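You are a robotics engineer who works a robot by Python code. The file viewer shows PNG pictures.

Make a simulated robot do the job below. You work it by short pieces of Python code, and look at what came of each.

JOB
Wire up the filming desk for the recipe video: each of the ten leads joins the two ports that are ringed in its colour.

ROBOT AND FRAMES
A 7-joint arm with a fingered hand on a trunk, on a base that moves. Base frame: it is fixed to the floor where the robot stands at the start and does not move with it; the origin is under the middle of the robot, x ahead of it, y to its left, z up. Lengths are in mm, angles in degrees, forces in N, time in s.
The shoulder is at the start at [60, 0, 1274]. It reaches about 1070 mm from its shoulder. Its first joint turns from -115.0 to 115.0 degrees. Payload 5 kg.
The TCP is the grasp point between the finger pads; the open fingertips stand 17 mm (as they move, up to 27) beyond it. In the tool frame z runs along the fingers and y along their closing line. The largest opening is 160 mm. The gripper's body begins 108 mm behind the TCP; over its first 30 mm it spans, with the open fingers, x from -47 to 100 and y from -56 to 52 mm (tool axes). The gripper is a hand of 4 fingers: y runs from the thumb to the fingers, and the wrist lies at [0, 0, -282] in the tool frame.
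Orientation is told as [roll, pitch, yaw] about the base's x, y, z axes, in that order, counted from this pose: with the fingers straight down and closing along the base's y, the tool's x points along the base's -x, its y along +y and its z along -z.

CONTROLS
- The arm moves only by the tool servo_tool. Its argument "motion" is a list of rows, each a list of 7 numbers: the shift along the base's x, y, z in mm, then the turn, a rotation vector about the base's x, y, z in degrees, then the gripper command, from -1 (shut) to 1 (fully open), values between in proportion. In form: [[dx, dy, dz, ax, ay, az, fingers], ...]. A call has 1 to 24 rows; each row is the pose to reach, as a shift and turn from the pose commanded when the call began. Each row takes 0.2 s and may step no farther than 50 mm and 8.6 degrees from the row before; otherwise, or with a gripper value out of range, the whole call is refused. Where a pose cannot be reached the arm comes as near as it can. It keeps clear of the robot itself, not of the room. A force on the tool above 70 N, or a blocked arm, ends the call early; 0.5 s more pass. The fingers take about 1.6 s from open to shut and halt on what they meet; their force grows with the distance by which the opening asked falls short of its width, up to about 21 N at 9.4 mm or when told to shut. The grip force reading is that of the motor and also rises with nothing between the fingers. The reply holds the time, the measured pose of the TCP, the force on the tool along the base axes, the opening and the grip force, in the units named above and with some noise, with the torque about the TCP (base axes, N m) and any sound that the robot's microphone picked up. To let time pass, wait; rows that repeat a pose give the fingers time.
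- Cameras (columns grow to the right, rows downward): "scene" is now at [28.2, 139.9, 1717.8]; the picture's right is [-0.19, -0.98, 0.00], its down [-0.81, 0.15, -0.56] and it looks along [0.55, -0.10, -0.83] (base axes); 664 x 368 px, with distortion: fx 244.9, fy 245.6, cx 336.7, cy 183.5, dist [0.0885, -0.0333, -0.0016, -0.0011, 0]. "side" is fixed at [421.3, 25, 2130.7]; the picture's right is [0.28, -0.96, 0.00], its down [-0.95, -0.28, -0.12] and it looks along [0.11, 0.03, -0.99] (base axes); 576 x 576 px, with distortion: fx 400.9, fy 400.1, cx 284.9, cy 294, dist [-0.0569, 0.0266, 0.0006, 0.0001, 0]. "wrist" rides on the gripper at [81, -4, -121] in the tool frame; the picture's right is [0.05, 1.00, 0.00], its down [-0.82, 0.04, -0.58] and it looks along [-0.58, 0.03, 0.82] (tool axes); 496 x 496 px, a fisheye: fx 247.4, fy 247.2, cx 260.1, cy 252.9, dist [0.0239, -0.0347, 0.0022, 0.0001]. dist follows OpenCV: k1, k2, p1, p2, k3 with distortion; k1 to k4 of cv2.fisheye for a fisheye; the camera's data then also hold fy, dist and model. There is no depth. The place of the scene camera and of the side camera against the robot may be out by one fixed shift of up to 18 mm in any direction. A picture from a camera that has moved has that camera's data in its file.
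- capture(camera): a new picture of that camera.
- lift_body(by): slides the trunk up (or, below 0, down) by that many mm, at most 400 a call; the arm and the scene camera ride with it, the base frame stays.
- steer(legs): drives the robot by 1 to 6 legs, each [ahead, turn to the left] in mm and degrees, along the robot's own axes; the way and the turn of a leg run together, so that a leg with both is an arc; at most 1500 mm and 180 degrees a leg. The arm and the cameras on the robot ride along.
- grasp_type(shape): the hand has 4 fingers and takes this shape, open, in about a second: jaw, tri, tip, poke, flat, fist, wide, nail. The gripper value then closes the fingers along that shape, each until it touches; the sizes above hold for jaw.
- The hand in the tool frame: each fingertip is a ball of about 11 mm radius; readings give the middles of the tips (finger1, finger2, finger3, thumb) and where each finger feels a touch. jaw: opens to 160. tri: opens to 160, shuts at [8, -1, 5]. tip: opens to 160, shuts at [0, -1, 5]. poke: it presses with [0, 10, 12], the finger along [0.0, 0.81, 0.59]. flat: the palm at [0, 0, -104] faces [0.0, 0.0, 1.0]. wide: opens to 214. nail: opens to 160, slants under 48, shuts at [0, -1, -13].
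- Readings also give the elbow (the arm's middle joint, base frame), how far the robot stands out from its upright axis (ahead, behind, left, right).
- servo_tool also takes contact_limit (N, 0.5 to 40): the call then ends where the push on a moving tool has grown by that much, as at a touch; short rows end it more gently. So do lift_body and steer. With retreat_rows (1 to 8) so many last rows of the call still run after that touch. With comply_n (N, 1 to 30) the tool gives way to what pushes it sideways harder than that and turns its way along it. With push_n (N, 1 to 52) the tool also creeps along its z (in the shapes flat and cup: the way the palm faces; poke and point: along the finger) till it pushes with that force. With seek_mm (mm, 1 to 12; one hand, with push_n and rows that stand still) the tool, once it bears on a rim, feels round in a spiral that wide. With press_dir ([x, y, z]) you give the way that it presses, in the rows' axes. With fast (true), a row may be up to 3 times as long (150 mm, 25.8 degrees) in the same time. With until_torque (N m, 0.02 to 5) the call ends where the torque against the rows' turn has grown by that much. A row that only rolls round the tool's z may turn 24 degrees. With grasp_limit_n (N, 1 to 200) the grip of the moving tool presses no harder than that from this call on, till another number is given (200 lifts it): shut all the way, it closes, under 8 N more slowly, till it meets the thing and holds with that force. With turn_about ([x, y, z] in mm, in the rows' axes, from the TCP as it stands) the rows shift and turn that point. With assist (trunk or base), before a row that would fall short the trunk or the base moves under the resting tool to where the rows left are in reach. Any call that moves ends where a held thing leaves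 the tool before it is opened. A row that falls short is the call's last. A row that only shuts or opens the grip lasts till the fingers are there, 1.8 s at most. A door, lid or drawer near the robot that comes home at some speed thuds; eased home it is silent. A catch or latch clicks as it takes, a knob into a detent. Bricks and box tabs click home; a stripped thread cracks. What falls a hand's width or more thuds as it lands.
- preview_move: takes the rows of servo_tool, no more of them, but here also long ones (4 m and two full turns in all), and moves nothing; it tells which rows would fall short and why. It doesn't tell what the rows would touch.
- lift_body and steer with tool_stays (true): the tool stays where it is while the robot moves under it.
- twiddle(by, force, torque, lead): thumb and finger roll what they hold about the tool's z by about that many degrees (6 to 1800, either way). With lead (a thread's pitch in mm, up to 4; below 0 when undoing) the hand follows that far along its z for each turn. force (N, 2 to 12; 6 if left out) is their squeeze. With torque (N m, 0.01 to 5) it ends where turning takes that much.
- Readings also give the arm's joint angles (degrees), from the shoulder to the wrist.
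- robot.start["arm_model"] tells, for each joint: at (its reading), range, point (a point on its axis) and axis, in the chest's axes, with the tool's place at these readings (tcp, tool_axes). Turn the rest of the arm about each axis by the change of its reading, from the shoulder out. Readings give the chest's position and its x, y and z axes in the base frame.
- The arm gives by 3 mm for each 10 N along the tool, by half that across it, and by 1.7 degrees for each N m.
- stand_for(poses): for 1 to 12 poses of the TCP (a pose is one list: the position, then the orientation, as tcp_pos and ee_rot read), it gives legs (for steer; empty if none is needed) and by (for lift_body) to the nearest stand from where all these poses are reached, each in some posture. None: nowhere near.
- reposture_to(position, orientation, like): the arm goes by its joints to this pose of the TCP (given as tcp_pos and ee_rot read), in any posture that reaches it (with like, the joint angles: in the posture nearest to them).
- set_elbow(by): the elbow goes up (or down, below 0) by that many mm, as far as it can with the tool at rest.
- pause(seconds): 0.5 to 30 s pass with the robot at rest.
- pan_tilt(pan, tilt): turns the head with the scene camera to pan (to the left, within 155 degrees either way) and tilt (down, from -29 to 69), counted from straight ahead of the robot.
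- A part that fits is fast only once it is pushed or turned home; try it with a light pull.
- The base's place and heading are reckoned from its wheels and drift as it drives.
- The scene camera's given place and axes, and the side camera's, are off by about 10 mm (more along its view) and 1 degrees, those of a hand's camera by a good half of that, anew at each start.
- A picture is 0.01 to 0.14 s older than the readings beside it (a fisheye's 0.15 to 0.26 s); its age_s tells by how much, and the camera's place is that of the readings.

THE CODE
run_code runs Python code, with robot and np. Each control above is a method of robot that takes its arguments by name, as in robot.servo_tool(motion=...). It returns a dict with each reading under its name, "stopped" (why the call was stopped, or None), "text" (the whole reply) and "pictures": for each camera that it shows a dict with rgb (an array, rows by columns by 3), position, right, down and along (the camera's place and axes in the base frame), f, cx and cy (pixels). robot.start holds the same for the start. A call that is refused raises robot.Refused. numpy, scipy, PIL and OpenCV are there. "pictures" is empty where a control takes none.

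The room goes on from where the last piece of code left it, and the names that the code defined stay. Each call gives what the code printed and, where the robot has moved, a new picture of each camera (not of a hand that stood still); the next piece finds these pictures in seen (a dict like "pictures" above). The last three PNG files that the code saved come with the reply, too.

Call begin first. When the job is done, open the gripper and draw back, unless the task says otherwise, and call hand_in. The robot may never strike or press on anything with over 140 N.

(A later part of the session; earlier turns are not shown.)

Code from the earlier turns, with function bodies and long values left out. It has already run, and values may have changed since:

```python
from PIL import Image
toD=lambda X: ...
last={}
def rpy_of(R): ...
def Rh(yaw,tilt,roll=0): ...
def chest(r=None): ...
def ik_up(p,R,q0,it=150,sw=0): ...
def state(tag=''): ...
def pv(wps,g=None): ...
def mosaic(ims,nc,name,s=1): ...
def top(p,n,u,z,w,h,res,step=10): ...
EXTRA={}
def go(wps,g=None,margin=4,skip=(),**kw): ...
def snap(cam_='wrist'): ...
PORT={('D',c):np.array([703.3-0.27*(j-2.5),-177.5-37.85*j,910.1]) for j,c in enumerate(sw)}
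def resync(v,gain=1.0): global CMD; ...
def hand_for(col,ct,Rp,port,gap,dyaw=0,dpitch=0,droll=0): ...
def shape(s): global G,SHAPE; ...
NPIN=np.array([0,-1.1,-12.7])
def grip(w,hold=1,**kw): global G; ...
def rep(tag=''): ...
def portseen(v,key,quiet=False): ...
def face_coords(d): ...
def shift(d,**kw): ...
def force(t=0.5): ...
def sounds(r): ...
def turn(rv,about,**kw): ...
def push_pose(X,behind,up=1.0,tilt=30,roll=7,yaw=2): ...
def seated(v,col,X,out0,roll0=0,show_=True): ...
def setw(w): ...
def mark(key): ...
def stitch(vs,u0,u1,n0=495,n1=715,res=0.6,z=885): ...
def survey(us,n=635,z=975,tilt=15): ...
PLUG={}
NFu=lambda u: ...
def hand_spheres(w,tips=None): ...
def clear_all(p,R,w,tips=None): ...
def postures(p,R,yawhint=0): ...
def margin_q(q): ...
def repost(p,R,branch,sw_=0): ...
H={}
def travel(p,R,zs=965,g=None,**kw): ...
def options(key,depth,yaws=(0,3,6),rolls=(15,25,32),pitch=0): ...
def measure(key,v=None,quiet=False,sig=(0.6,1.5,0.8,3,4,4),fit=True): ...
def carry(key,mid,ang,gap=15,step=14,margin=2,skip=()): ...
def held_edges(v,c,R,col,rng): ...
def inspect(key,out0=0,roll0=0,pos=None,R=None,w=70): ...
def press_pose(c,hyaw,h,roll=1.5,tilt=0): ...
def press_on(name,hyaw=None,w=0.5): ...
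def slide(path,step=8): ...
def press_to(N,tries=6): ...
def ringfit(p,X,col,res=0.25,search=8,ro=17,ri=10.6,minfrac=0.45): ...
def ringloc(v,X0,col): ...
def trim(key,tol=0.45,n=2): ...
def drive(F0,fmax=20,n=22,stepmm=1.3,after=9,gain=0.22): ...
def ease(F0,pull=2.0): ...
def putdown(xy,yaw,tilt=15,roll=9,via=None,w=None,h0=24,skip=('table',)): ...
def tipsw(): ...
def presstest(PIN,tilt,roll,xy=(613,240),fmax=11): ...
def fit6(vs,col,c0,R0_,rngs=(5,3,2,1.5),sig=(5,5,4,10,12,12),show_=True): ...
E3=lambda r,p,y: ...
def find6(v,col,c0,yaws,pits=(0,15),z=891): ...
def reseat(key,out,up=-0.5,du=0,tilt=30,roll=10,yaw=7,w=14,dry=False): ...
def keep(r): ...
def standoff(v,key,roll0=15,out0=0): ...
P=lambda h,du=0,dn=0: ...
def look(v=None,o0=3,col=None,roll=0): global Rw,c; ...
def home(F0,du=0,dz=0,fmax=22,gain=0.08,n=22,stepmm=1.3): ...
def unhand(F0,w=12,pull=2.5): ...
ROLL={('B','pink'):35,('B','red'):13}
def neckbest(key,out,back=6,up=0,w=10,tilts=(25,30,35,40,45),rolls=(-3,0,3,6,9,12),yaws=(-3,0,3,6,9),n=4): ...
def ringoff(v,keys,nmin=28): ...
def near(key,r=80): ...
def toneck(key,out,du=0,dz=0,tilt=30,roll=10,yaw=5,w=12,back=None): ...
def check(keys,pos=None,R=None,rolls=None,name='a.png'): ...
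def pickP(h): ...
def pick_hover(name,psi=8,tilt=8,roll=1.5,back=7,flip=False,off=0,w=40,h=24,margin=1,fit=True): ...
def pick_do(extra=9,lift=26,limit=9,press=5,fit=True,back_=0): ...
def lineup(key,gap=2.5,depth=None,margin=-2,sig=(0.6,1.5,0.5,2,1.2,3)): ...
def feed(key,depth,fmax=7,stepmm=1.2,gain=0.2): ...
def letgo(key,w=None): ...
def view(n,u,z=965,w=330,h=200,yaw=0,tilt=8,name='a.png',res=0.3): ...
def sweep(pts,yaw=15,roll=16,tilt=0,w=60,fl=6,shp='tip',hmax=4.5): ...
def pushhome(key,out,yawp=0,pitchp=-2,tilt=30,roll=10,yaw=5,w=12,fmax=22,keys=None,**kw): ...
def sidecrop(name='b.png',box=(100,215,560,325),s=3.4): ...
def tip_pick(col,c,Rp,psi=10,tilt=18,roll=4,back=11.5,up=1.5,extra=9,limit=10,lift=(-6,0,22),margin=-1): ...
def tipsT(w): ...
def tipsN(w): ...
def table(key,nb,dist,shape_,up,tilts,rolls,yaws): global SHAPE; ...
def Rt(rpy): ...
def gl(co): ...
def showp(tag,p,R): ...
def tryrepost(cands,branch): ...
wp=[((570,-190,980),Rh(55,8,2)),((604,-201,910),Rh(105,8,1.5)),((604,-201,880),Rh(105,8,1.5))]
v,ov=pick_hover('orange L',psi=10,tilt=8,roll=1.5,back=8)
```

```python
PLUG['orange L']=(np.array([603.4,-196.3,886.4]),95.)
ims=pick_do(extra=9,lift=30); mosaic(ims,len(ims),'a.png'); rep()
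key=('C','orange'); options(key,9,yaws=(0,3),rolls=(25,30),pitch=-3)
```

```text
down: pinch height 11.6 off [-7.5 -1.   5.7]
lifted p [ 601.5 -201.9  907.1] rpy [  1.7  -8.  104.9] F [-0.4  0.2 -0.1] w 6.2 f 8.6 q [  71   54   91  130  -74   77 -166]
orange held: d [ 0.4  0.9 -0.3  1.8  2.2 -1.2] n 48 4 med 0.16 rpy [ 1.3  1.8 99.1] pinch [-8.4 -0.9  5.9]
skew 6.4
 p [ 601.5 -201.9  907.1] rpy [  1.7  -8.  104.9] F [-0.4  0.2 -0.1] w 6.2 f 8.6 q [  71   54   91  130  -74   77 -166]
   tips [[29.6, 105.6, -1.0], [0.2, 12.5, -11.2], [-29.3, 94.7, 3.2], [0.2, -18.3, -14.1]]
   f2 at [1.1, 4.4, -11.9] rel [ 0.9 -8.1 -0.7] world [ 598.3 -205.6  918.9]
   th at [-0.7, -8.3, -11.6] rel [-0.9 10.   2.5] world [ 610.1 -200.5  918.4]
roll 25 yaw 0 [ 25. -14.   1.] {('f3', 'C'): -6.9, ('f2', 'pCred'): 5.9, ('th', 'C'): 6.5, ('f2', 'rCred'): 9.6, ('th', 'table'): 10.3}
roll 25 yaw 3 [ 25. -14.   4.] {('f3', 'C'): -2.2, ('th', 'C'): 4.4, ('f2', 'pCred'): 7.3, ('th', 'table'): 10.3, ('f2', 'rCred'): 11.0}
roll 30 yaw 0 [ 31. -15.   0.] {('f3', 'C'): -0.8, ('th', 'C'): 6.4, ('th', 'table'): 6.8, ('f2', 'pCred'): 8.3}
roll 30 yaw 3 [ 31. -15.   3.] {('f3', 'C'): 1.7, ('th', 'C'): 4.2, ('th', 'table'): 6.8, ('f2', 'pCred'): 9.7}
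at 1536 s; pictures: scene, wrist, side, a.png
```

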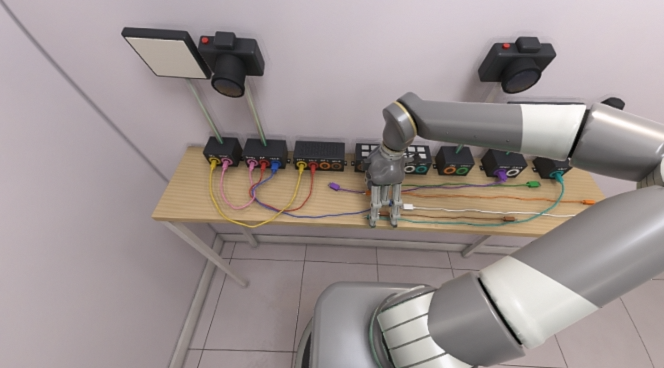

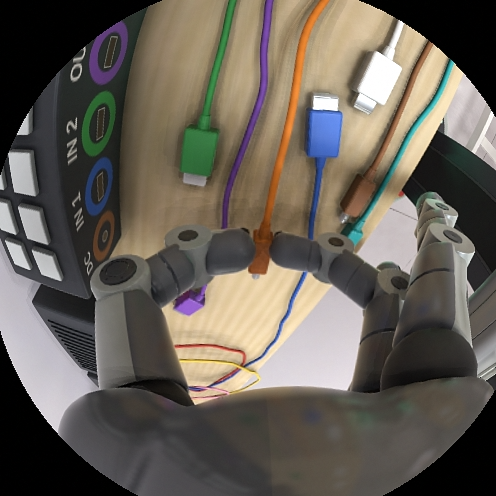

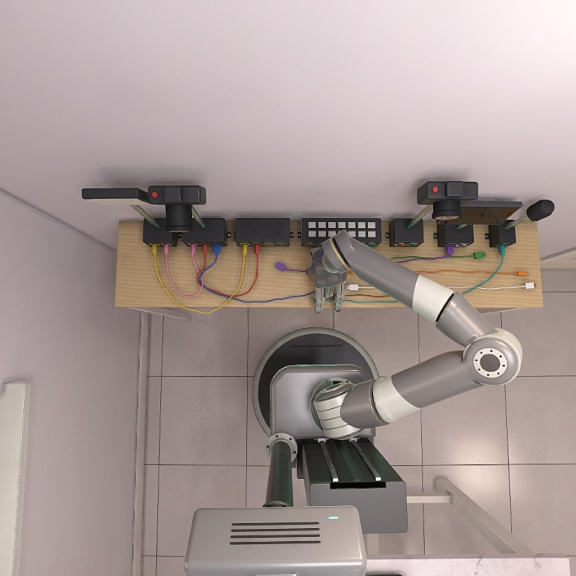

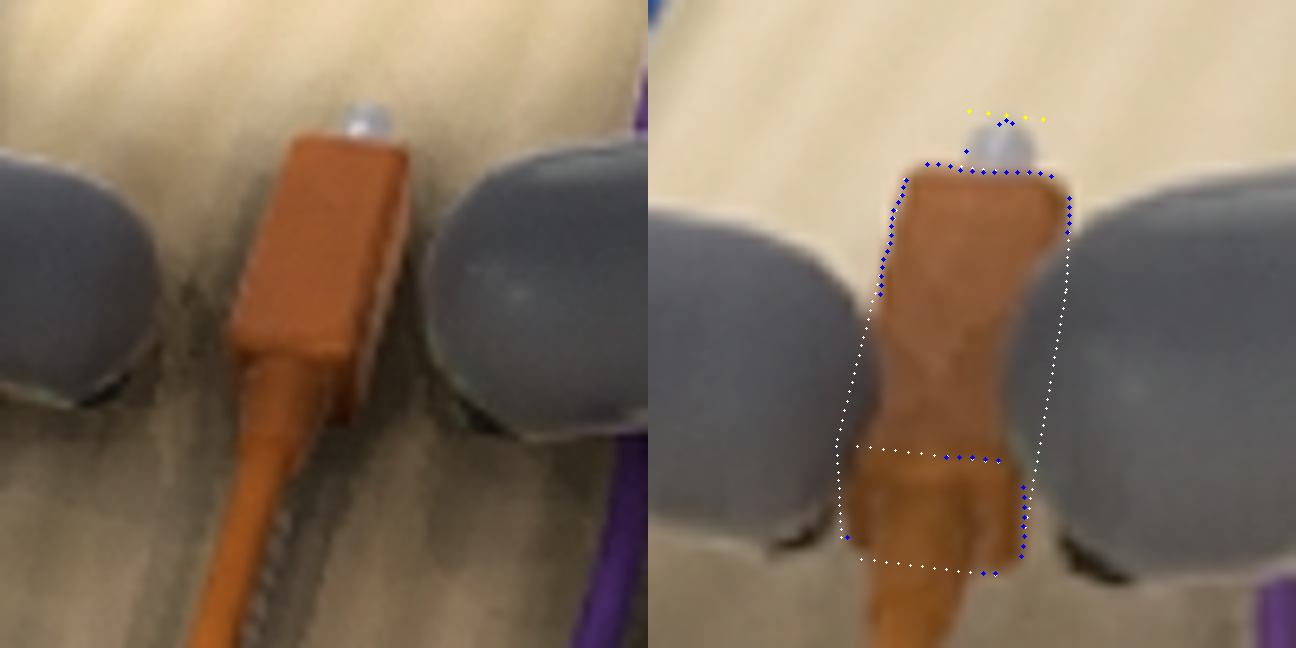

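```python
r=go([((600,-180,930),Rh(95,8,4)),((598,-110,935),Rh(70,8,8))],step=8,astep=4,contact_limit=2.5,margin=2); state(); a_=sidecrop('b.png')
r=go([((600,-30,938),Rh(45,8,12))],step=8,astep=4,contact_limit=2.5,margin=2); rep(); b_=sidecrop('b.png'); mosaic([a_,b_],1,'b.png')
```

```text
p [ 599.2 -111.4  935.4] rpy [ 7.9 -8.1 69.9] F [ 0.5 -0.1 -0.6] w 6.2 f 9.7 q [  60   49   92  127  -64   72 -124]
 p [599.9 -29.2 939.4] rpy [12.1 -8.2 45.1] F [-0.8  0.4 -0.1] w 6.2 f 8.9 q [ 50  46  89 125 -59  63 -91]
   tips [[29.5, 93.5, 3.9], [0.2, 12.5, -11.2], [-29.3, 94.7, 3.2], [0.2, -18.3, -14.1]]
   f2 at [0.8, 5.6, -11.8] rel [ 0.6 -6.9 -0.6] world [595.9 -28.9 951.9]
   th at [-1.5, -8.3, -11.6] rel [-1.7 10.   2.5] world [607.4 -36.6 949.1]
at 1545 s; pictures: scene, wrist, side, b.png
```

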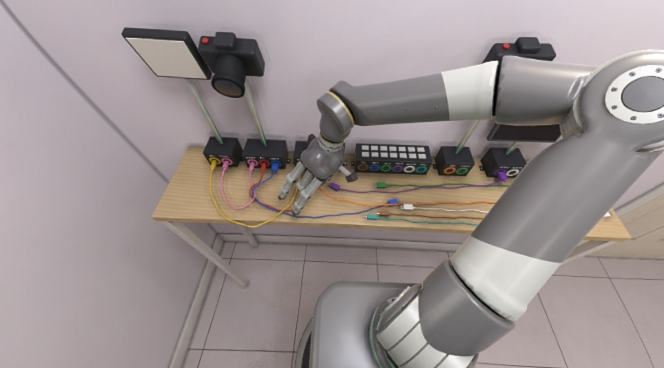

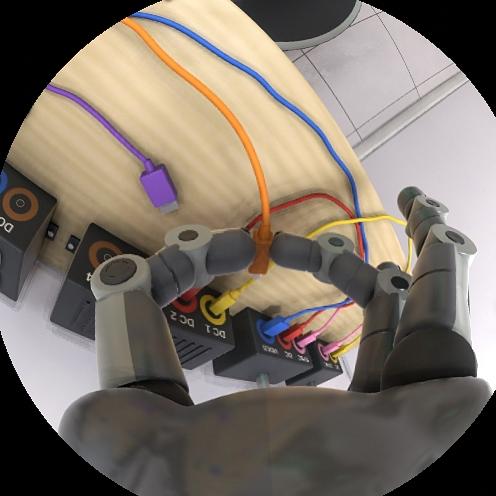

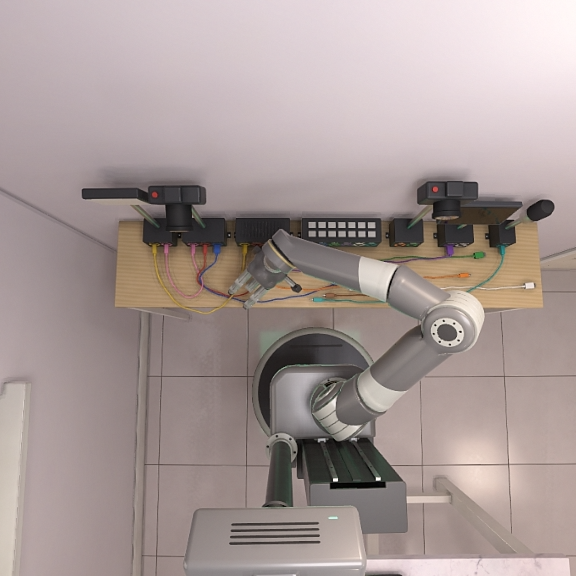

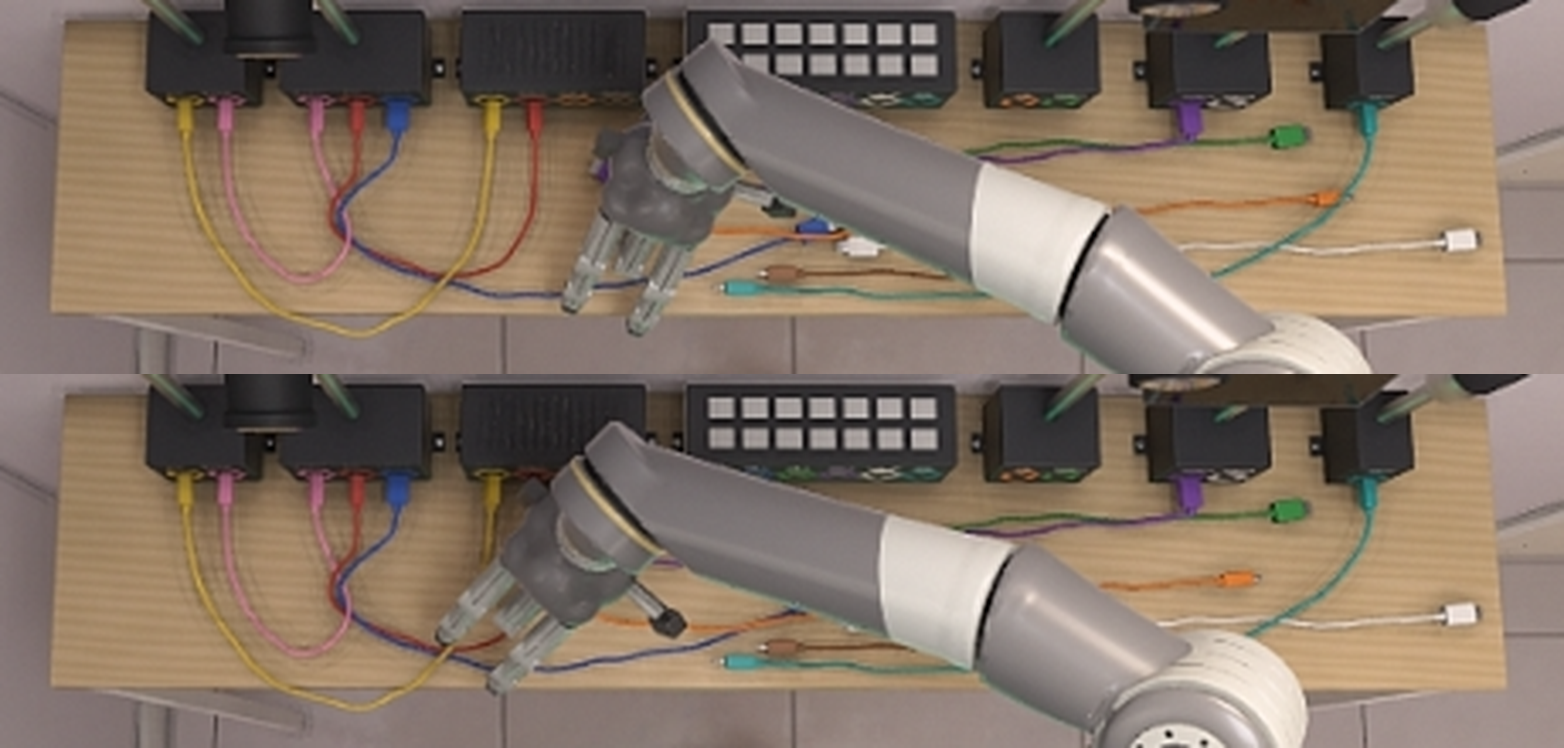

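```python
r=go([((625,-25,975),Rh(60,8,10)),((668,-15,975),Rh(60,8,10))],step=8,astep=4,contact_limit=2.5,margin=2); state(); a_=sidecrop('b.png')
v=snap(); Image.fromarray(top(v,610,-200,884,400,200,0.3,20)).save('a.png')
```

```text
p [668.5 -16.1 976.1] rpy [ 9.9 -8.  59.7] F [-0.2  0.1 -1. ] w 6.2 f 9.2 q [  40   49   85  109  -63   78 -114]
at 1549 s; pictures: scene, wrist, side, b.png, a.png
```

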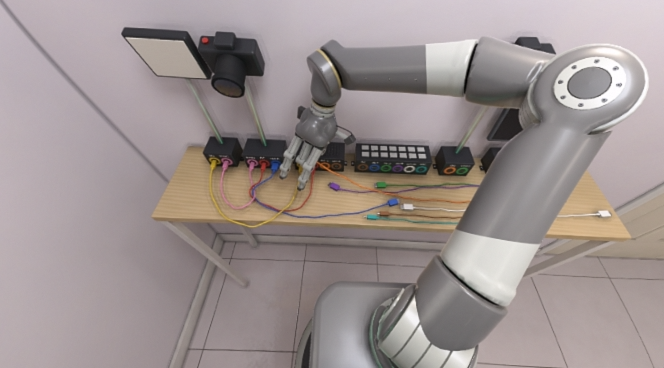

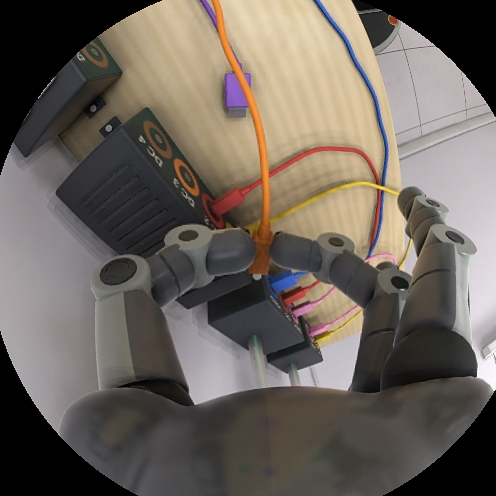

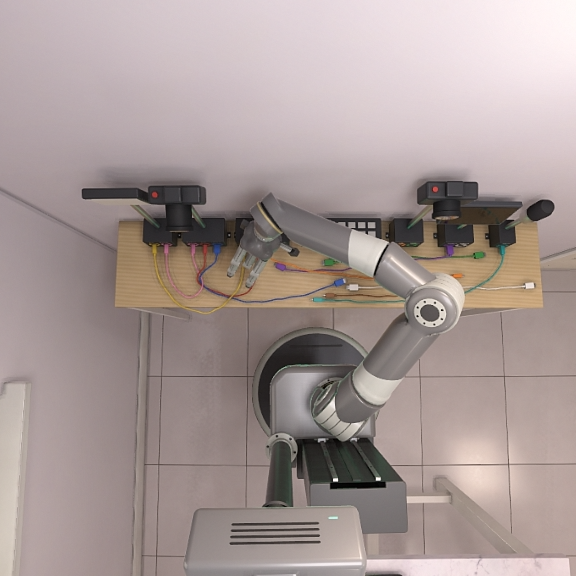

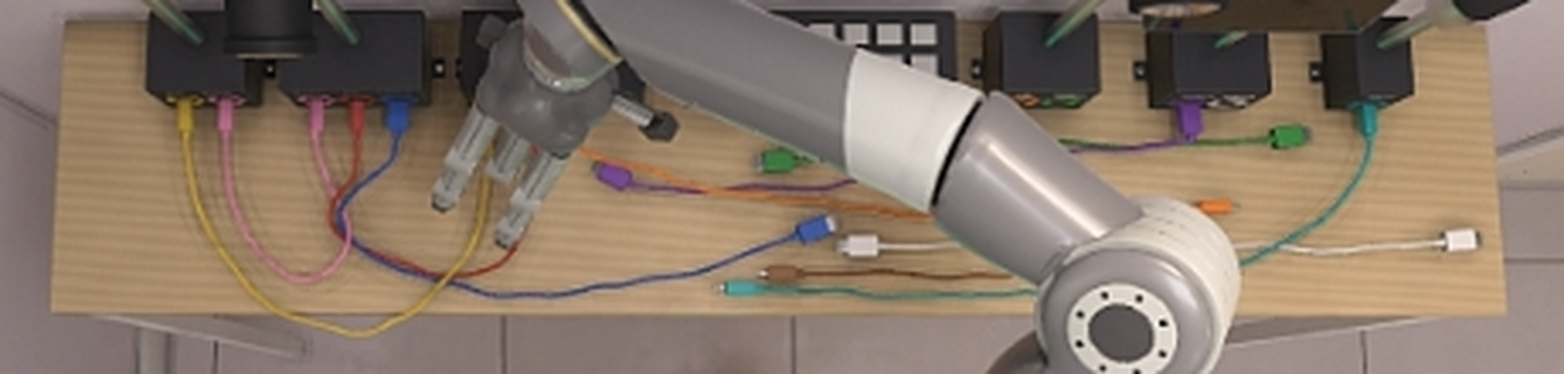

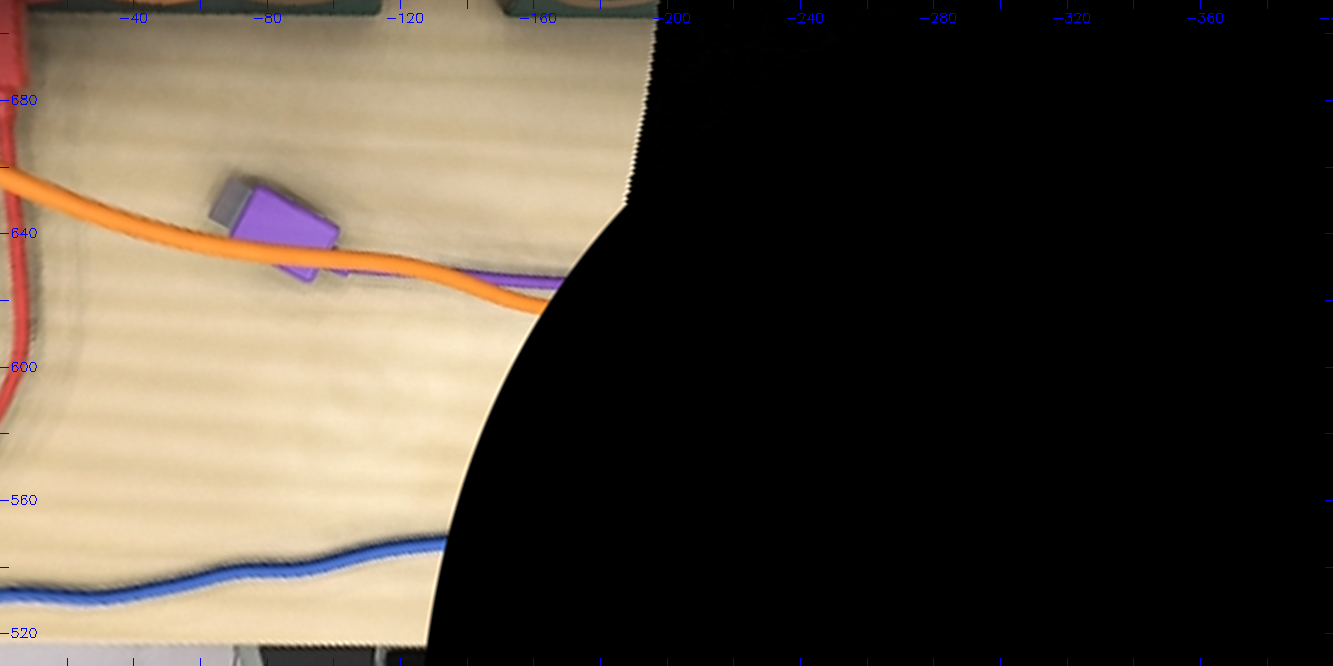

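```python
EXTRA['loosepurple']=([624,-101,880],[657,-63,892.5])
ang=dict(dyaw=2,dpitch=-3,droll=30); H['ang']=ang; H['X']=PORT[key].copy()
for gap in (14,10,6):
    p,R=hand_for('orange',H['ct'],H['Rp'],PORT[key],gap,**ang); print(gap,clear_all(p,R,6.2))
p,R=hand_for('orange',H['ct'],H['Rp'],PORT[key],9,**ang)
go([((655,-35,960),Rh(30,10,20)),(p+[-8,0,25],R),(p,R)],step=10,astep=4,margin=0.5,contact_limit=3); state('pre')
v,X,e,im=measure(key); resync(v,.7); mosaic([im],1,'a.png')
```

```text
14 {('th', 'loosepurple'): -2.3, ('th', 'table'): 6.8}
10 {('th', 'loosepurple'): 0.8, ('th', 'table'): 6.8}
6 {('th', 'loosepurple'): 4.3, ('th', 'table'): 6.8}
pre p [666.3 -47.4 903.6] rpy [ 30.8 -14.8   1.9] F [-0.4  0.6 -1.4] w 6.2 f 9.3 q [ 60  47  80 132 -55  27 -52]
orange held: d [ 0.1  0.  -0.2  1.  -0.3  3.4] n 44 3 med 0.31 rpy [30.9 -5.   4.2] pinch [-8.5 -0.9  6.7]
ring [705.2 -51.  910.5] Xr [705.1 -51.  910.6] n 54
tip-port [-9.4  2.2  1.1]
at 1554 s; pictures: scene, wrist, side, a.png
```

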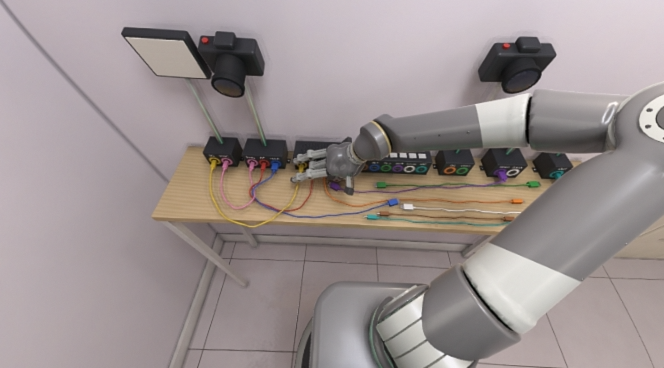

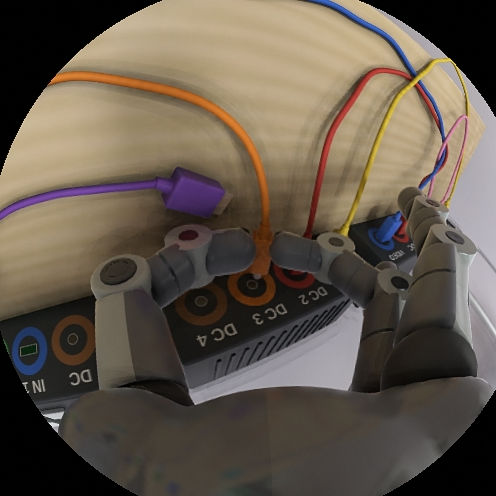

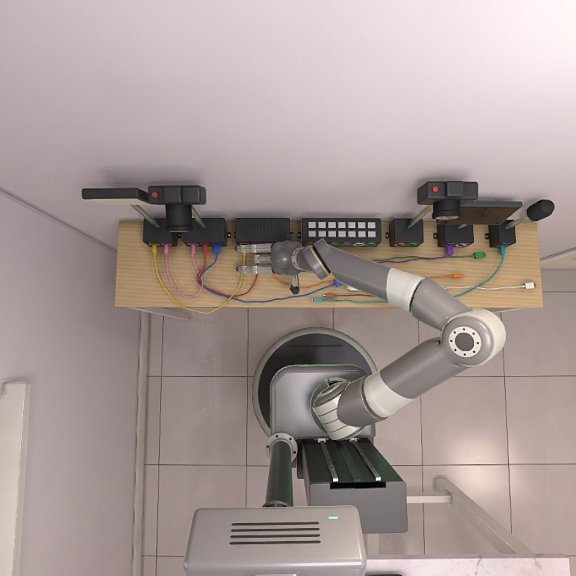

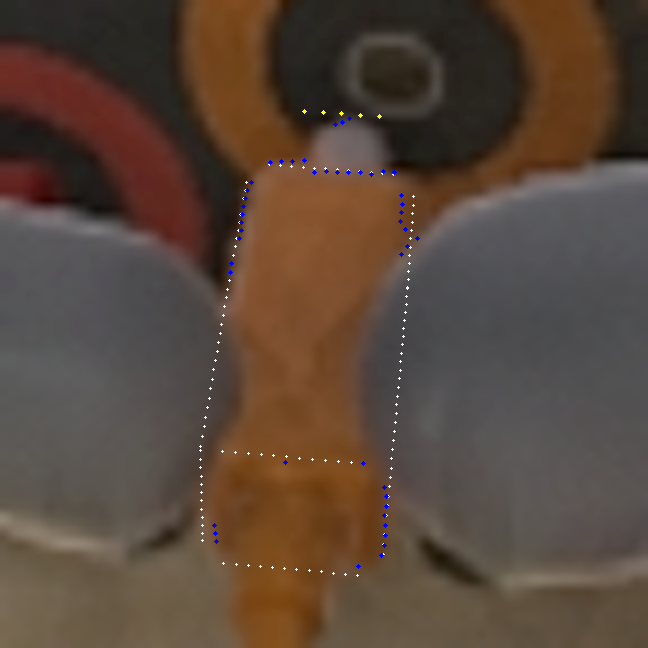

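```python
H['ang']=dict(dyaw=4,dpitch=-3,droll=31)
ims=lineup(key,gap=2.5,depth=8,margin=-2); im=feed(key,5.5); mosaic([ims[1],im],2,'a.png'); rep()
```

```text
orange held: d [-0.   0.  -0.   0.4 -0.  -0.3] n 39 3 med 0.23 rpy [31.4 -4.8  3.9] pinch [-8.5 -0.9  6.7]
ring [705.2 -51.1 910.5] Xr [705.2 -51.1 910.6] n 54
tip-port [-9.5  2.1  1.1]
at depth 8 [ 30. -13.   2.] {('f3', 'C'): -0.7, ('th', 'C'): 6.5, ('th', 'table'): 7.8}
orange held: d [-0.  -0.1  0.   0.4 -0.4 -0.2] n 45 0 med 0.27 rpy [31.4 -3.3  3.2] pinch [-8.5 -0.9  6.7]
ring [705.2 -50.7 910.3] Xr [705.8 -50.4 909.9] n 47
tip-port [-1.6  0.1 -0.1]
-0.5:(-0.2,0.4,0.3) 0.6:(-0.4,1.0,0.7) 1.4:(-1.3,0.3,-0.3) 2.4:(-1.9,0.6,0.3) 3.3:(-2.4,0.8,0.5) 3.6:(-4.5,-0.3,0.7) 4.1:(-6.0,0.1,0.6) 4.8:(-7.1,-0.0,1.0)
orange held: d [-0.3 -0.1  0.  -1.3  4.   3.6] n 45 0 med 0.24 rpy [29.7 -1.8  8.3] pinch [-8.6  0.2  6.4]
ring [705.2 -51.3 911. ] Xr [706.3 -50.7 910.3] n 35
tip-port [ 3.9  1.3 -0.3]
 p [681.6 -49.7 905.2] rpy [ 30.2 -12.8   1.7] F [-6.9 -0.6  0.6] w 6.5 f 8.9 q [ 58  49  79 129 -54  31 -55]
   tips [[29.5, 93.5, 3.9], [1.0, 12.8, -12.2], [-30.2, 93.9, 3.2], [0.2, -16.5, -13.7]]
   f2 at [0.8, 5.3, -11.9] rel [-0.2 -7.5  0.3] world [678.  -51.2 917.7]
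   th at [-0.5, -6.3, -12.9] rel [-0.7 10.2  0.8] world [680.7 -61.6 913.1]
at 1566 s; pictures: scene, wrist, side, a.png
```

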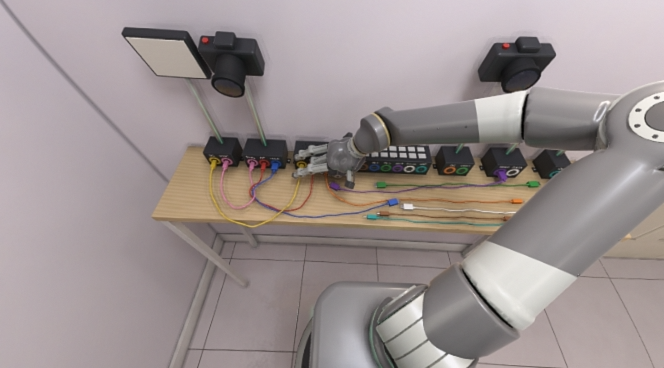

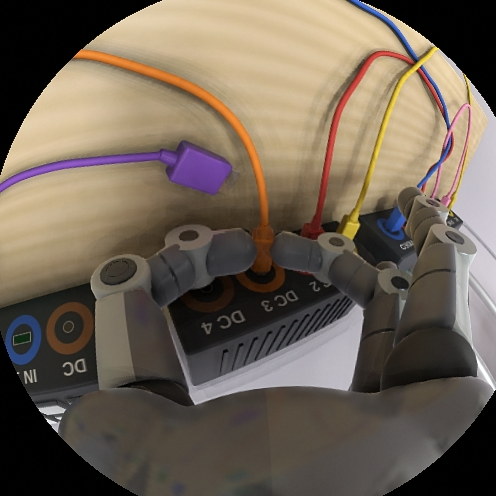

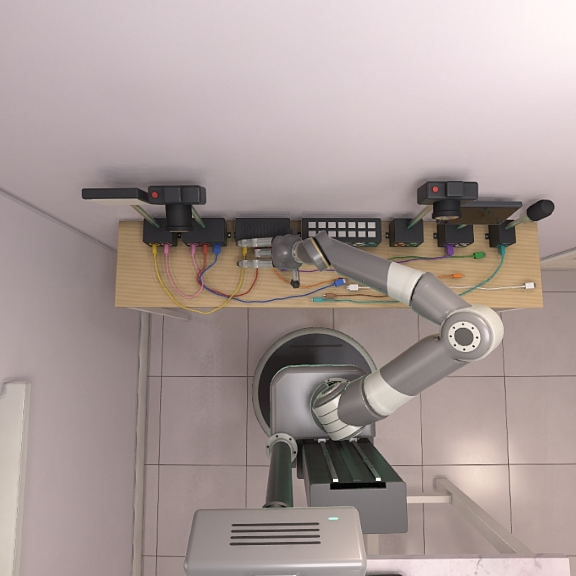

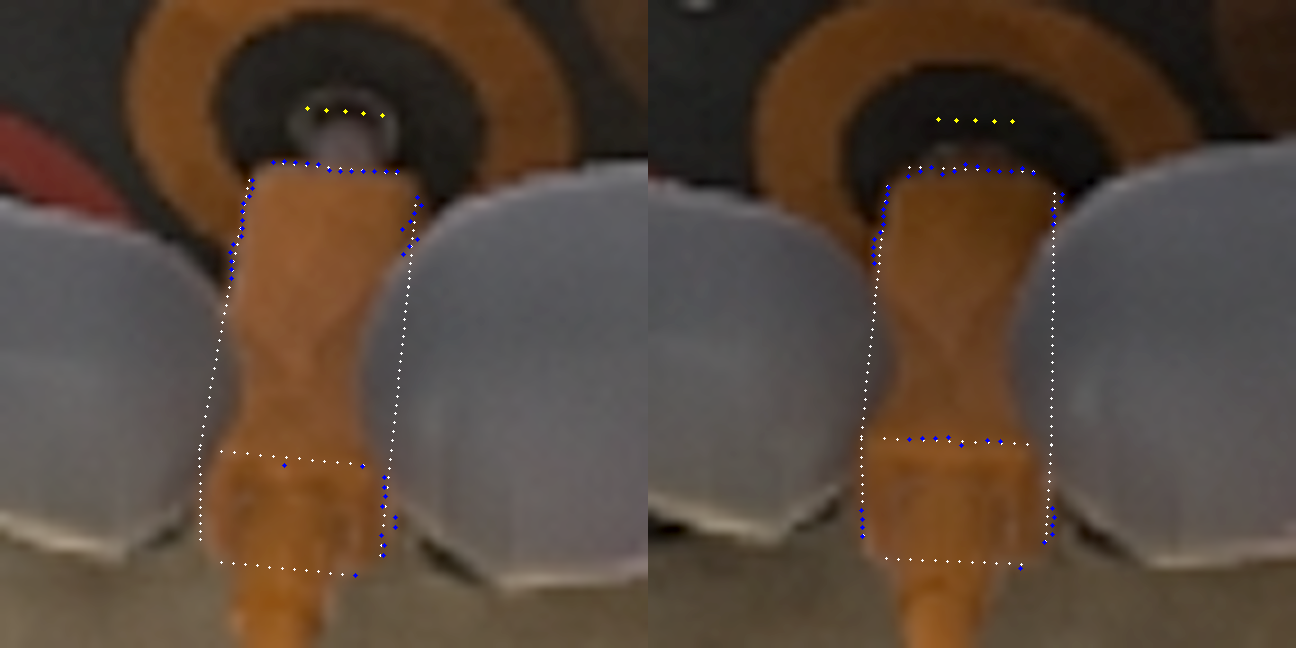

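```python
F0=H['F0']; turn([2,0,2],NPIN,astep=1.5); grip(0,hold=1,grasp_limit_n=200); ok=home(F0,du=1.5); print(ok); rep(); print(toD(last['moment']).round(2))
if ok:
    ease(F0); letgo(key); mark(key); v=check([('C','yellow'),('C','red'),key],rolls=[ROLL.get(('C','yellow'),0),ROLL.get(('C','red'),0),30])
else:
    v,X,e,im=measure(key); mosaic([im],1,'a.png')
```

```text
0.1:(-8.6,-2.5,0.6) 0.3:(-10.3,-3.0,0.4) 1.5:(-13.7,-4.5,0.7) 1.7:(-15.2,-3.5,0.7) 2.2:(-16.8,-4.0,1.1) 2.0:(-18.2,-2.6,1.3) 6.3:(-14.2,-1.5,3.2) 6.3:(-16.4,-1.4,1.8) 6.7:(-18.7,-1.6,2.3) 7.0:(-18.9,-1.8,2.2) 7.1:(-20.8,-3.4,1.8) 9.2:(-23.8,-1.9,3.7)
False
 p [690.8 -49.7 904.6] rpy [ 31.9 -12.7   2.5] F [-24.   -1.8   3.4] w 6.1 f 21.2 q [ 58  53  79 127 -54  34 -59]
   tips [[29.4, 95.2, 4.2], [0.3, 12.4, -12.2], [-30.3, 95.2, 4.0], [0.4, -15.5, -14.4]]
   f2 at [0.6, 4.5, -9.7] rel [ 0.3 -7.9  2.5] world [687.9 -51.1 914.8]
   th at [-0.2, -6.9, -11.9] rel [-0.6  8.6  2.5] world [690.1 -61.9 910.9]
[ 0.01 -0.16 -0.35]
orange held: d [ 0.   1.4  0.1  0.3 -0.5 -0. ] n 11 0 med 0.36 rpy [31.9 -2.2  9.4] pinch [-8.4 -0.9  6.7]
ring not seen
tip-port [13.   2.6  1. ]
at 1579 s; pictures: scene, wrist, side, a.png
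```

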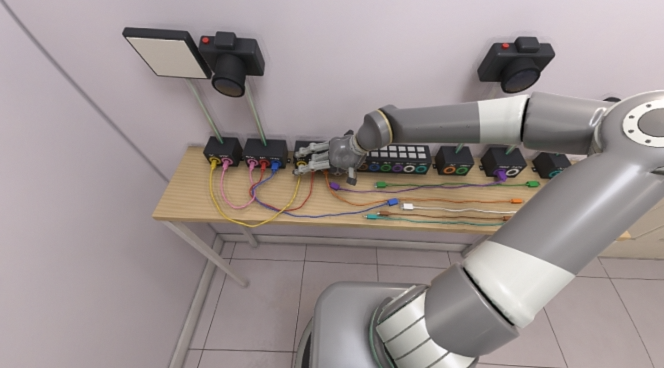

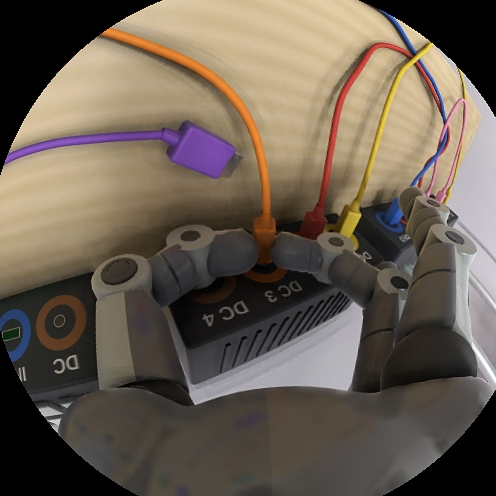

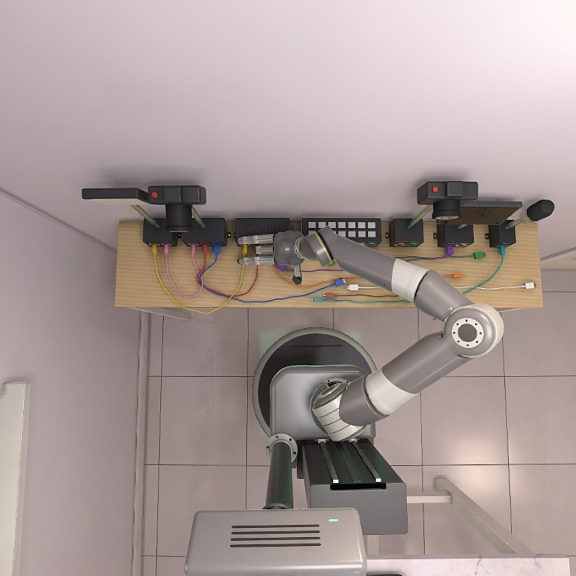

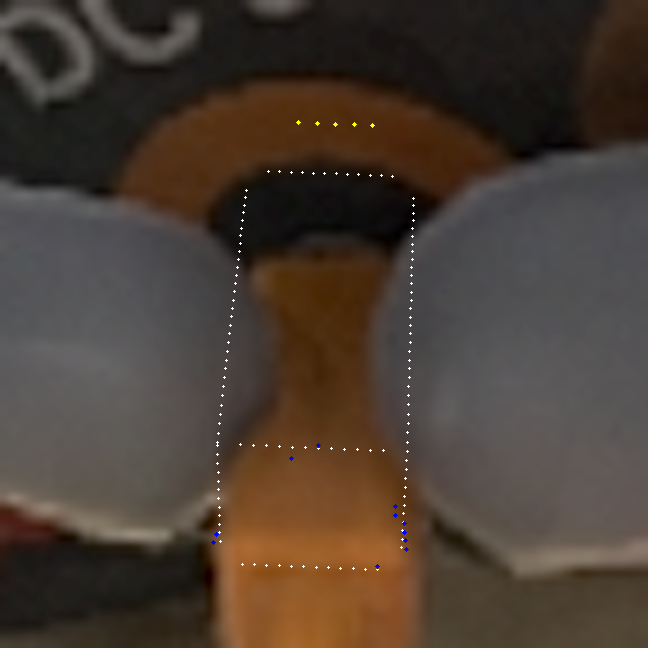

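```python
F=force()-F0; shift([F[0]*0.42,0,0],step=3); F=force()-F0; print(F.round(1))
if F[0]<-2: shift([F[0]*0.42,0,0]); print((force()-F0).round(1))
letgo(key); go([((640,-50,965),Rh(0,12,10))],margin=1); shape('tip')
ROLL[key]=30
v=check([('C','yellow'),('C','red'),key])
```

```text
[-1.3  0.6  2.5]
off p [673.4 -55.9 938.4] rpy [ 32.1 -12.9   3.2] F [0.3 0.2 0. ] w 18.6 f 0.1 q [ 64  51  86 129 -52  37 -62]
('C', 'yellow') ring [705.8  25.2 910.3] [704.7  24.8 911.2] 58  yellow stands off 0.3 roll,pitch,yaw [34.2 -2.  -1.2] dy,dz [0.1 0. ] n 111
('C', 'red') ring [705.5 -12.7 910.3] [704.5 -12.8 911.1] 56  red stands off 1.2 roll,pitch,yaw [16.1 -1.9  1.2] dy,dz [-0.2 -0. ] n 111
('C', 'orange') ring [705.2 -50.7 910.3] [704.3 -50.5 911.1] 55  orange stands off 4.8 roll,pitch,yaw [29.3 -1.3  4.4] dy,dz [-0.2  0. ] n 109
at 1590 s; pictures: scene, wrist, side, a.png
```

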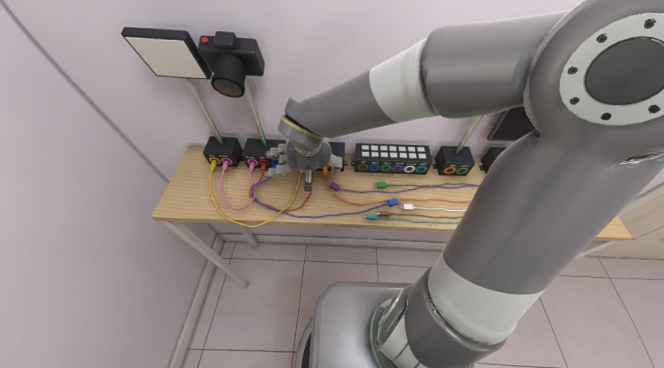

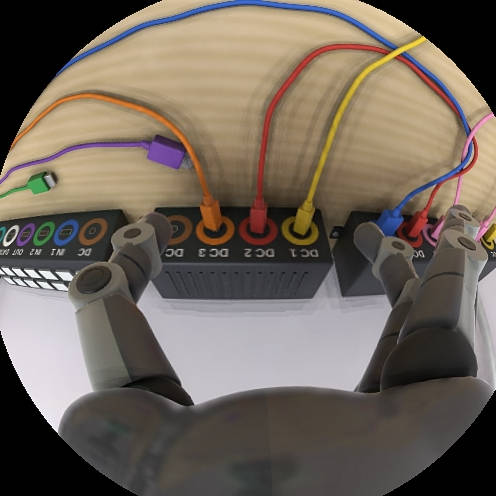

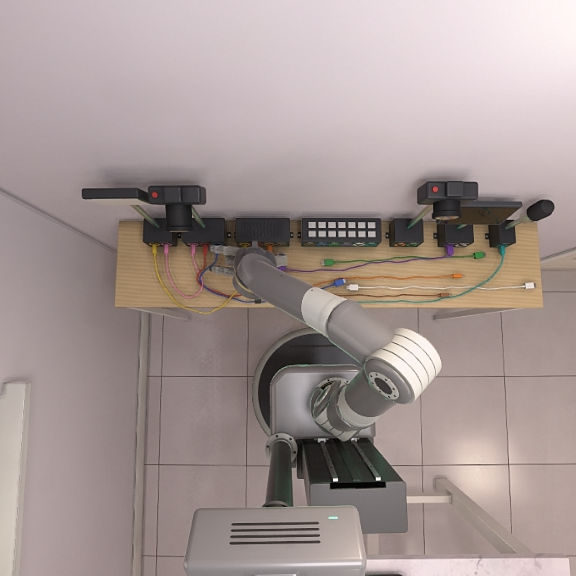

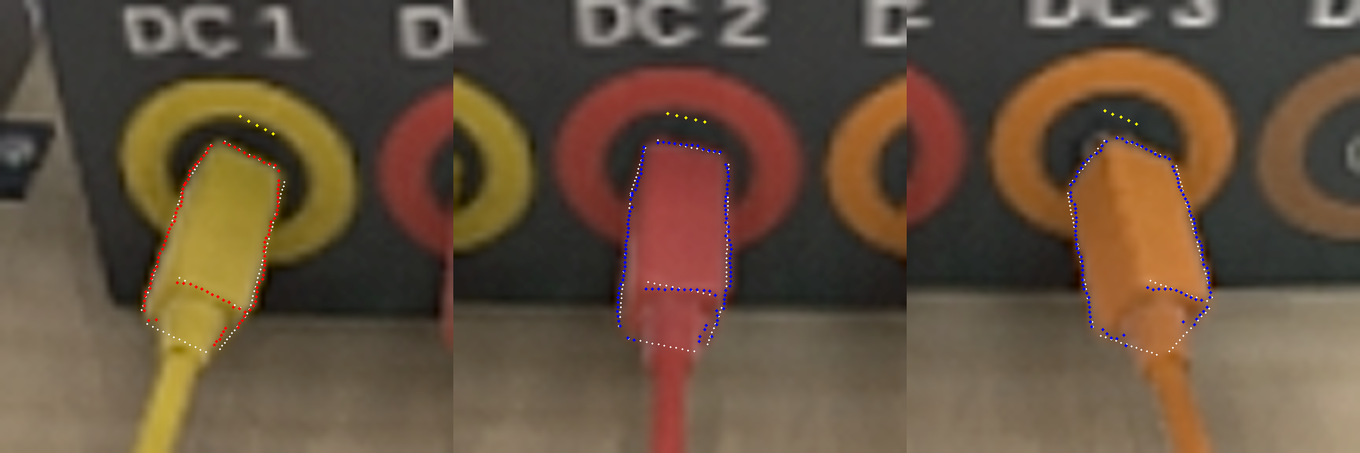

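```python
neckbest(key,4.8)
ok=pushhome(key,4.8,yawp=4,pitchp=-1.5,keys=[('C','yellow'),('C','red'),key]); print(ok)
```

```text
(8.4, 45, 9, 9, [(8.4, ('th', 'loosepurple'), 's'), (8.6, ('f2', 'rCred'), 's'), (9.1, ('f1', 'table'), 'h')])
(8.4, 45, 12, 9, [(8.4, ('th', 'loosepurple'), 's'), (9.5, ('f2', 'rCred'), 's'), (10.9, ('th', 'loosepurple'), 'h')])
(8.3, 40, 9, 9, [(8.3, ('th', 'loosepurple'), 's'), (8.4, ('f2', 'rCred'), 's'), (9.5, ('f2', 'rCred'), 'h')])
(8.1, 35, 9, 9, [(8.1, ('f2', 'rCred'), 's'), (8.2, ('th', 'loosepurple'), 's'), (9.2, ('f2', 'rCred'), 'h')])
rings 2 [ 0.  -1.5  0.4]
at neck p [661.5 -54.4 913.6] rpy [  9.9 -30.    4.4] F [ 0.5 -0.4 -0.3] w 13.0 f 0.0 q [ 38  12  63 142 -89  12   6]
neck w 2.8 F [-0.3 -2.  -0. ]
   >> heard: snap
heard: snap
1.0:(-2.0,-2.5,0.2) 1.1:(-4.4,-2.5,0.5) 2.0:(-7.8,-4.0,0.2) 1.6:(-10.5,-3.9,0.0) 5.7:(-7.7,-3.3,0.2) 7.0:(-8.5,-3.9,0.2)* 7.3:(-11.9,-3.7,1.0) 6.2:(-12.5,-2.9,0.0) 6.4:(-15.2,-3.0,1.0)
pull -0.3:-3.3 -0.5:-0.3 -0.6:2.4 -0.3:3.0
('C', 'yellow') ring [705.8  24.1 909.7] [705.2  23.9 910.2] 58  yellow stands off 0.2 roll,pitch,yaw [34.4 -2.2 -1.5] dy,dz [0.1 0. ] n 112
('C', 'red') ring [705.5 -13.7 909.6] [704.6 -13.7 910.3] 57  red stands off 0.9 roll,pitch,yaw [16.9 -2.8  1.4] dy,dz [-0.1  0. ] n 111
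('C', 'orange') ring [705.2 -51.6 909.4] [704.1 -51.4 910.4] 56  orange stands off 0.3 roll,pitch,yaw [17.2 -1.3  1.9] dy,dz [-0.1 -0. ] n 107
True
at 1625 s; pictures: scene, wrist, side, b.png, a.png
```

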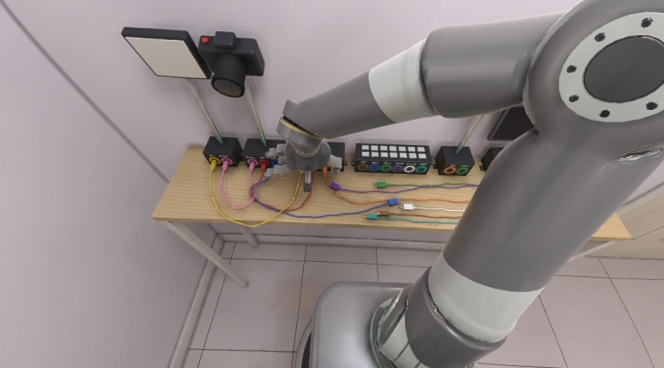

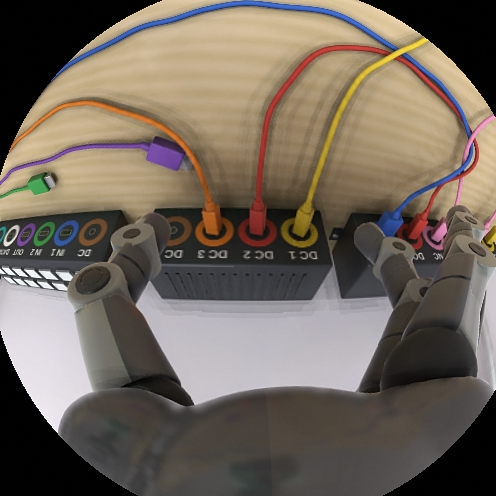

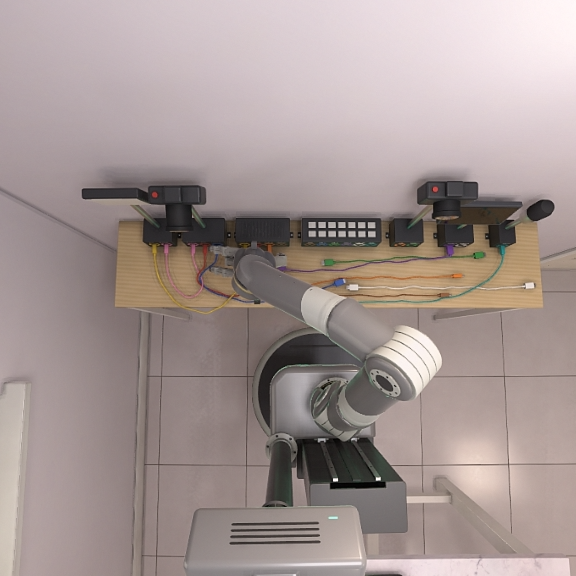

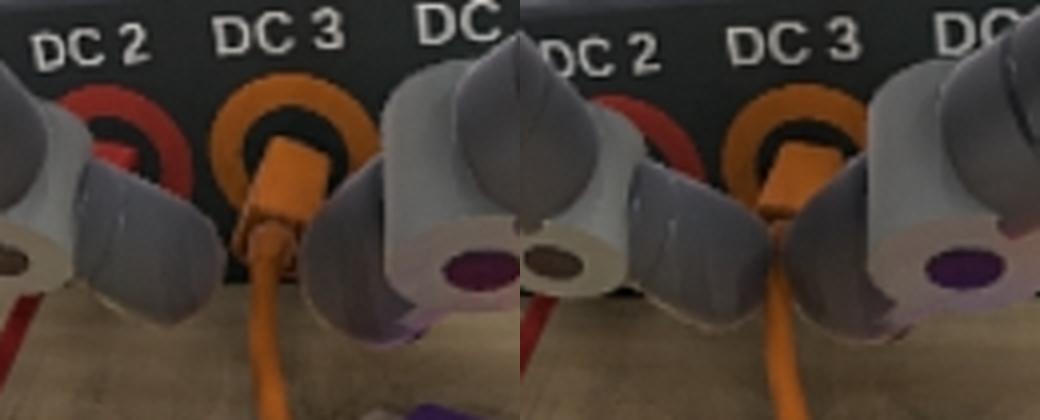

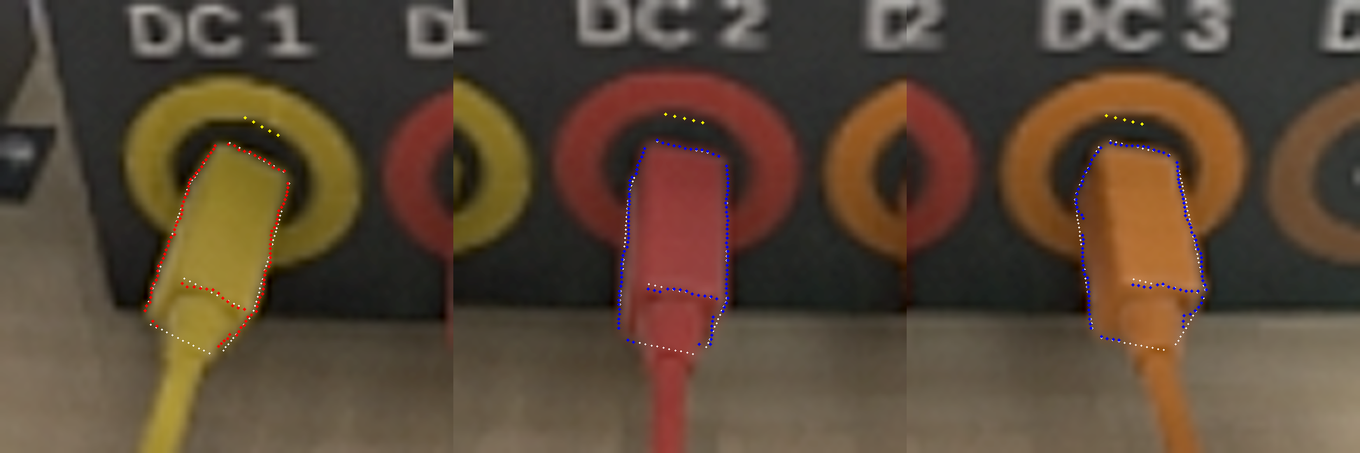

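```python
vs=survey([-120,-220,-320,-420],n=610,z=975,tilt=8); state()
Image.fromarray(stitch(vs,-500,-20,res=0.33)).save('a.png'); sidecrop('b.png')
```

```text
p [ 610.6 -422.3  977.9] rpy [-0.1 -8.3 -0.2] F [-0.1 -0.  -0.1] w 126.6 f 0.1 q [106  41  98 127 -67  71 -93]
at 1631 s; pictures: scene, wrist, side, a.png, b.png
```

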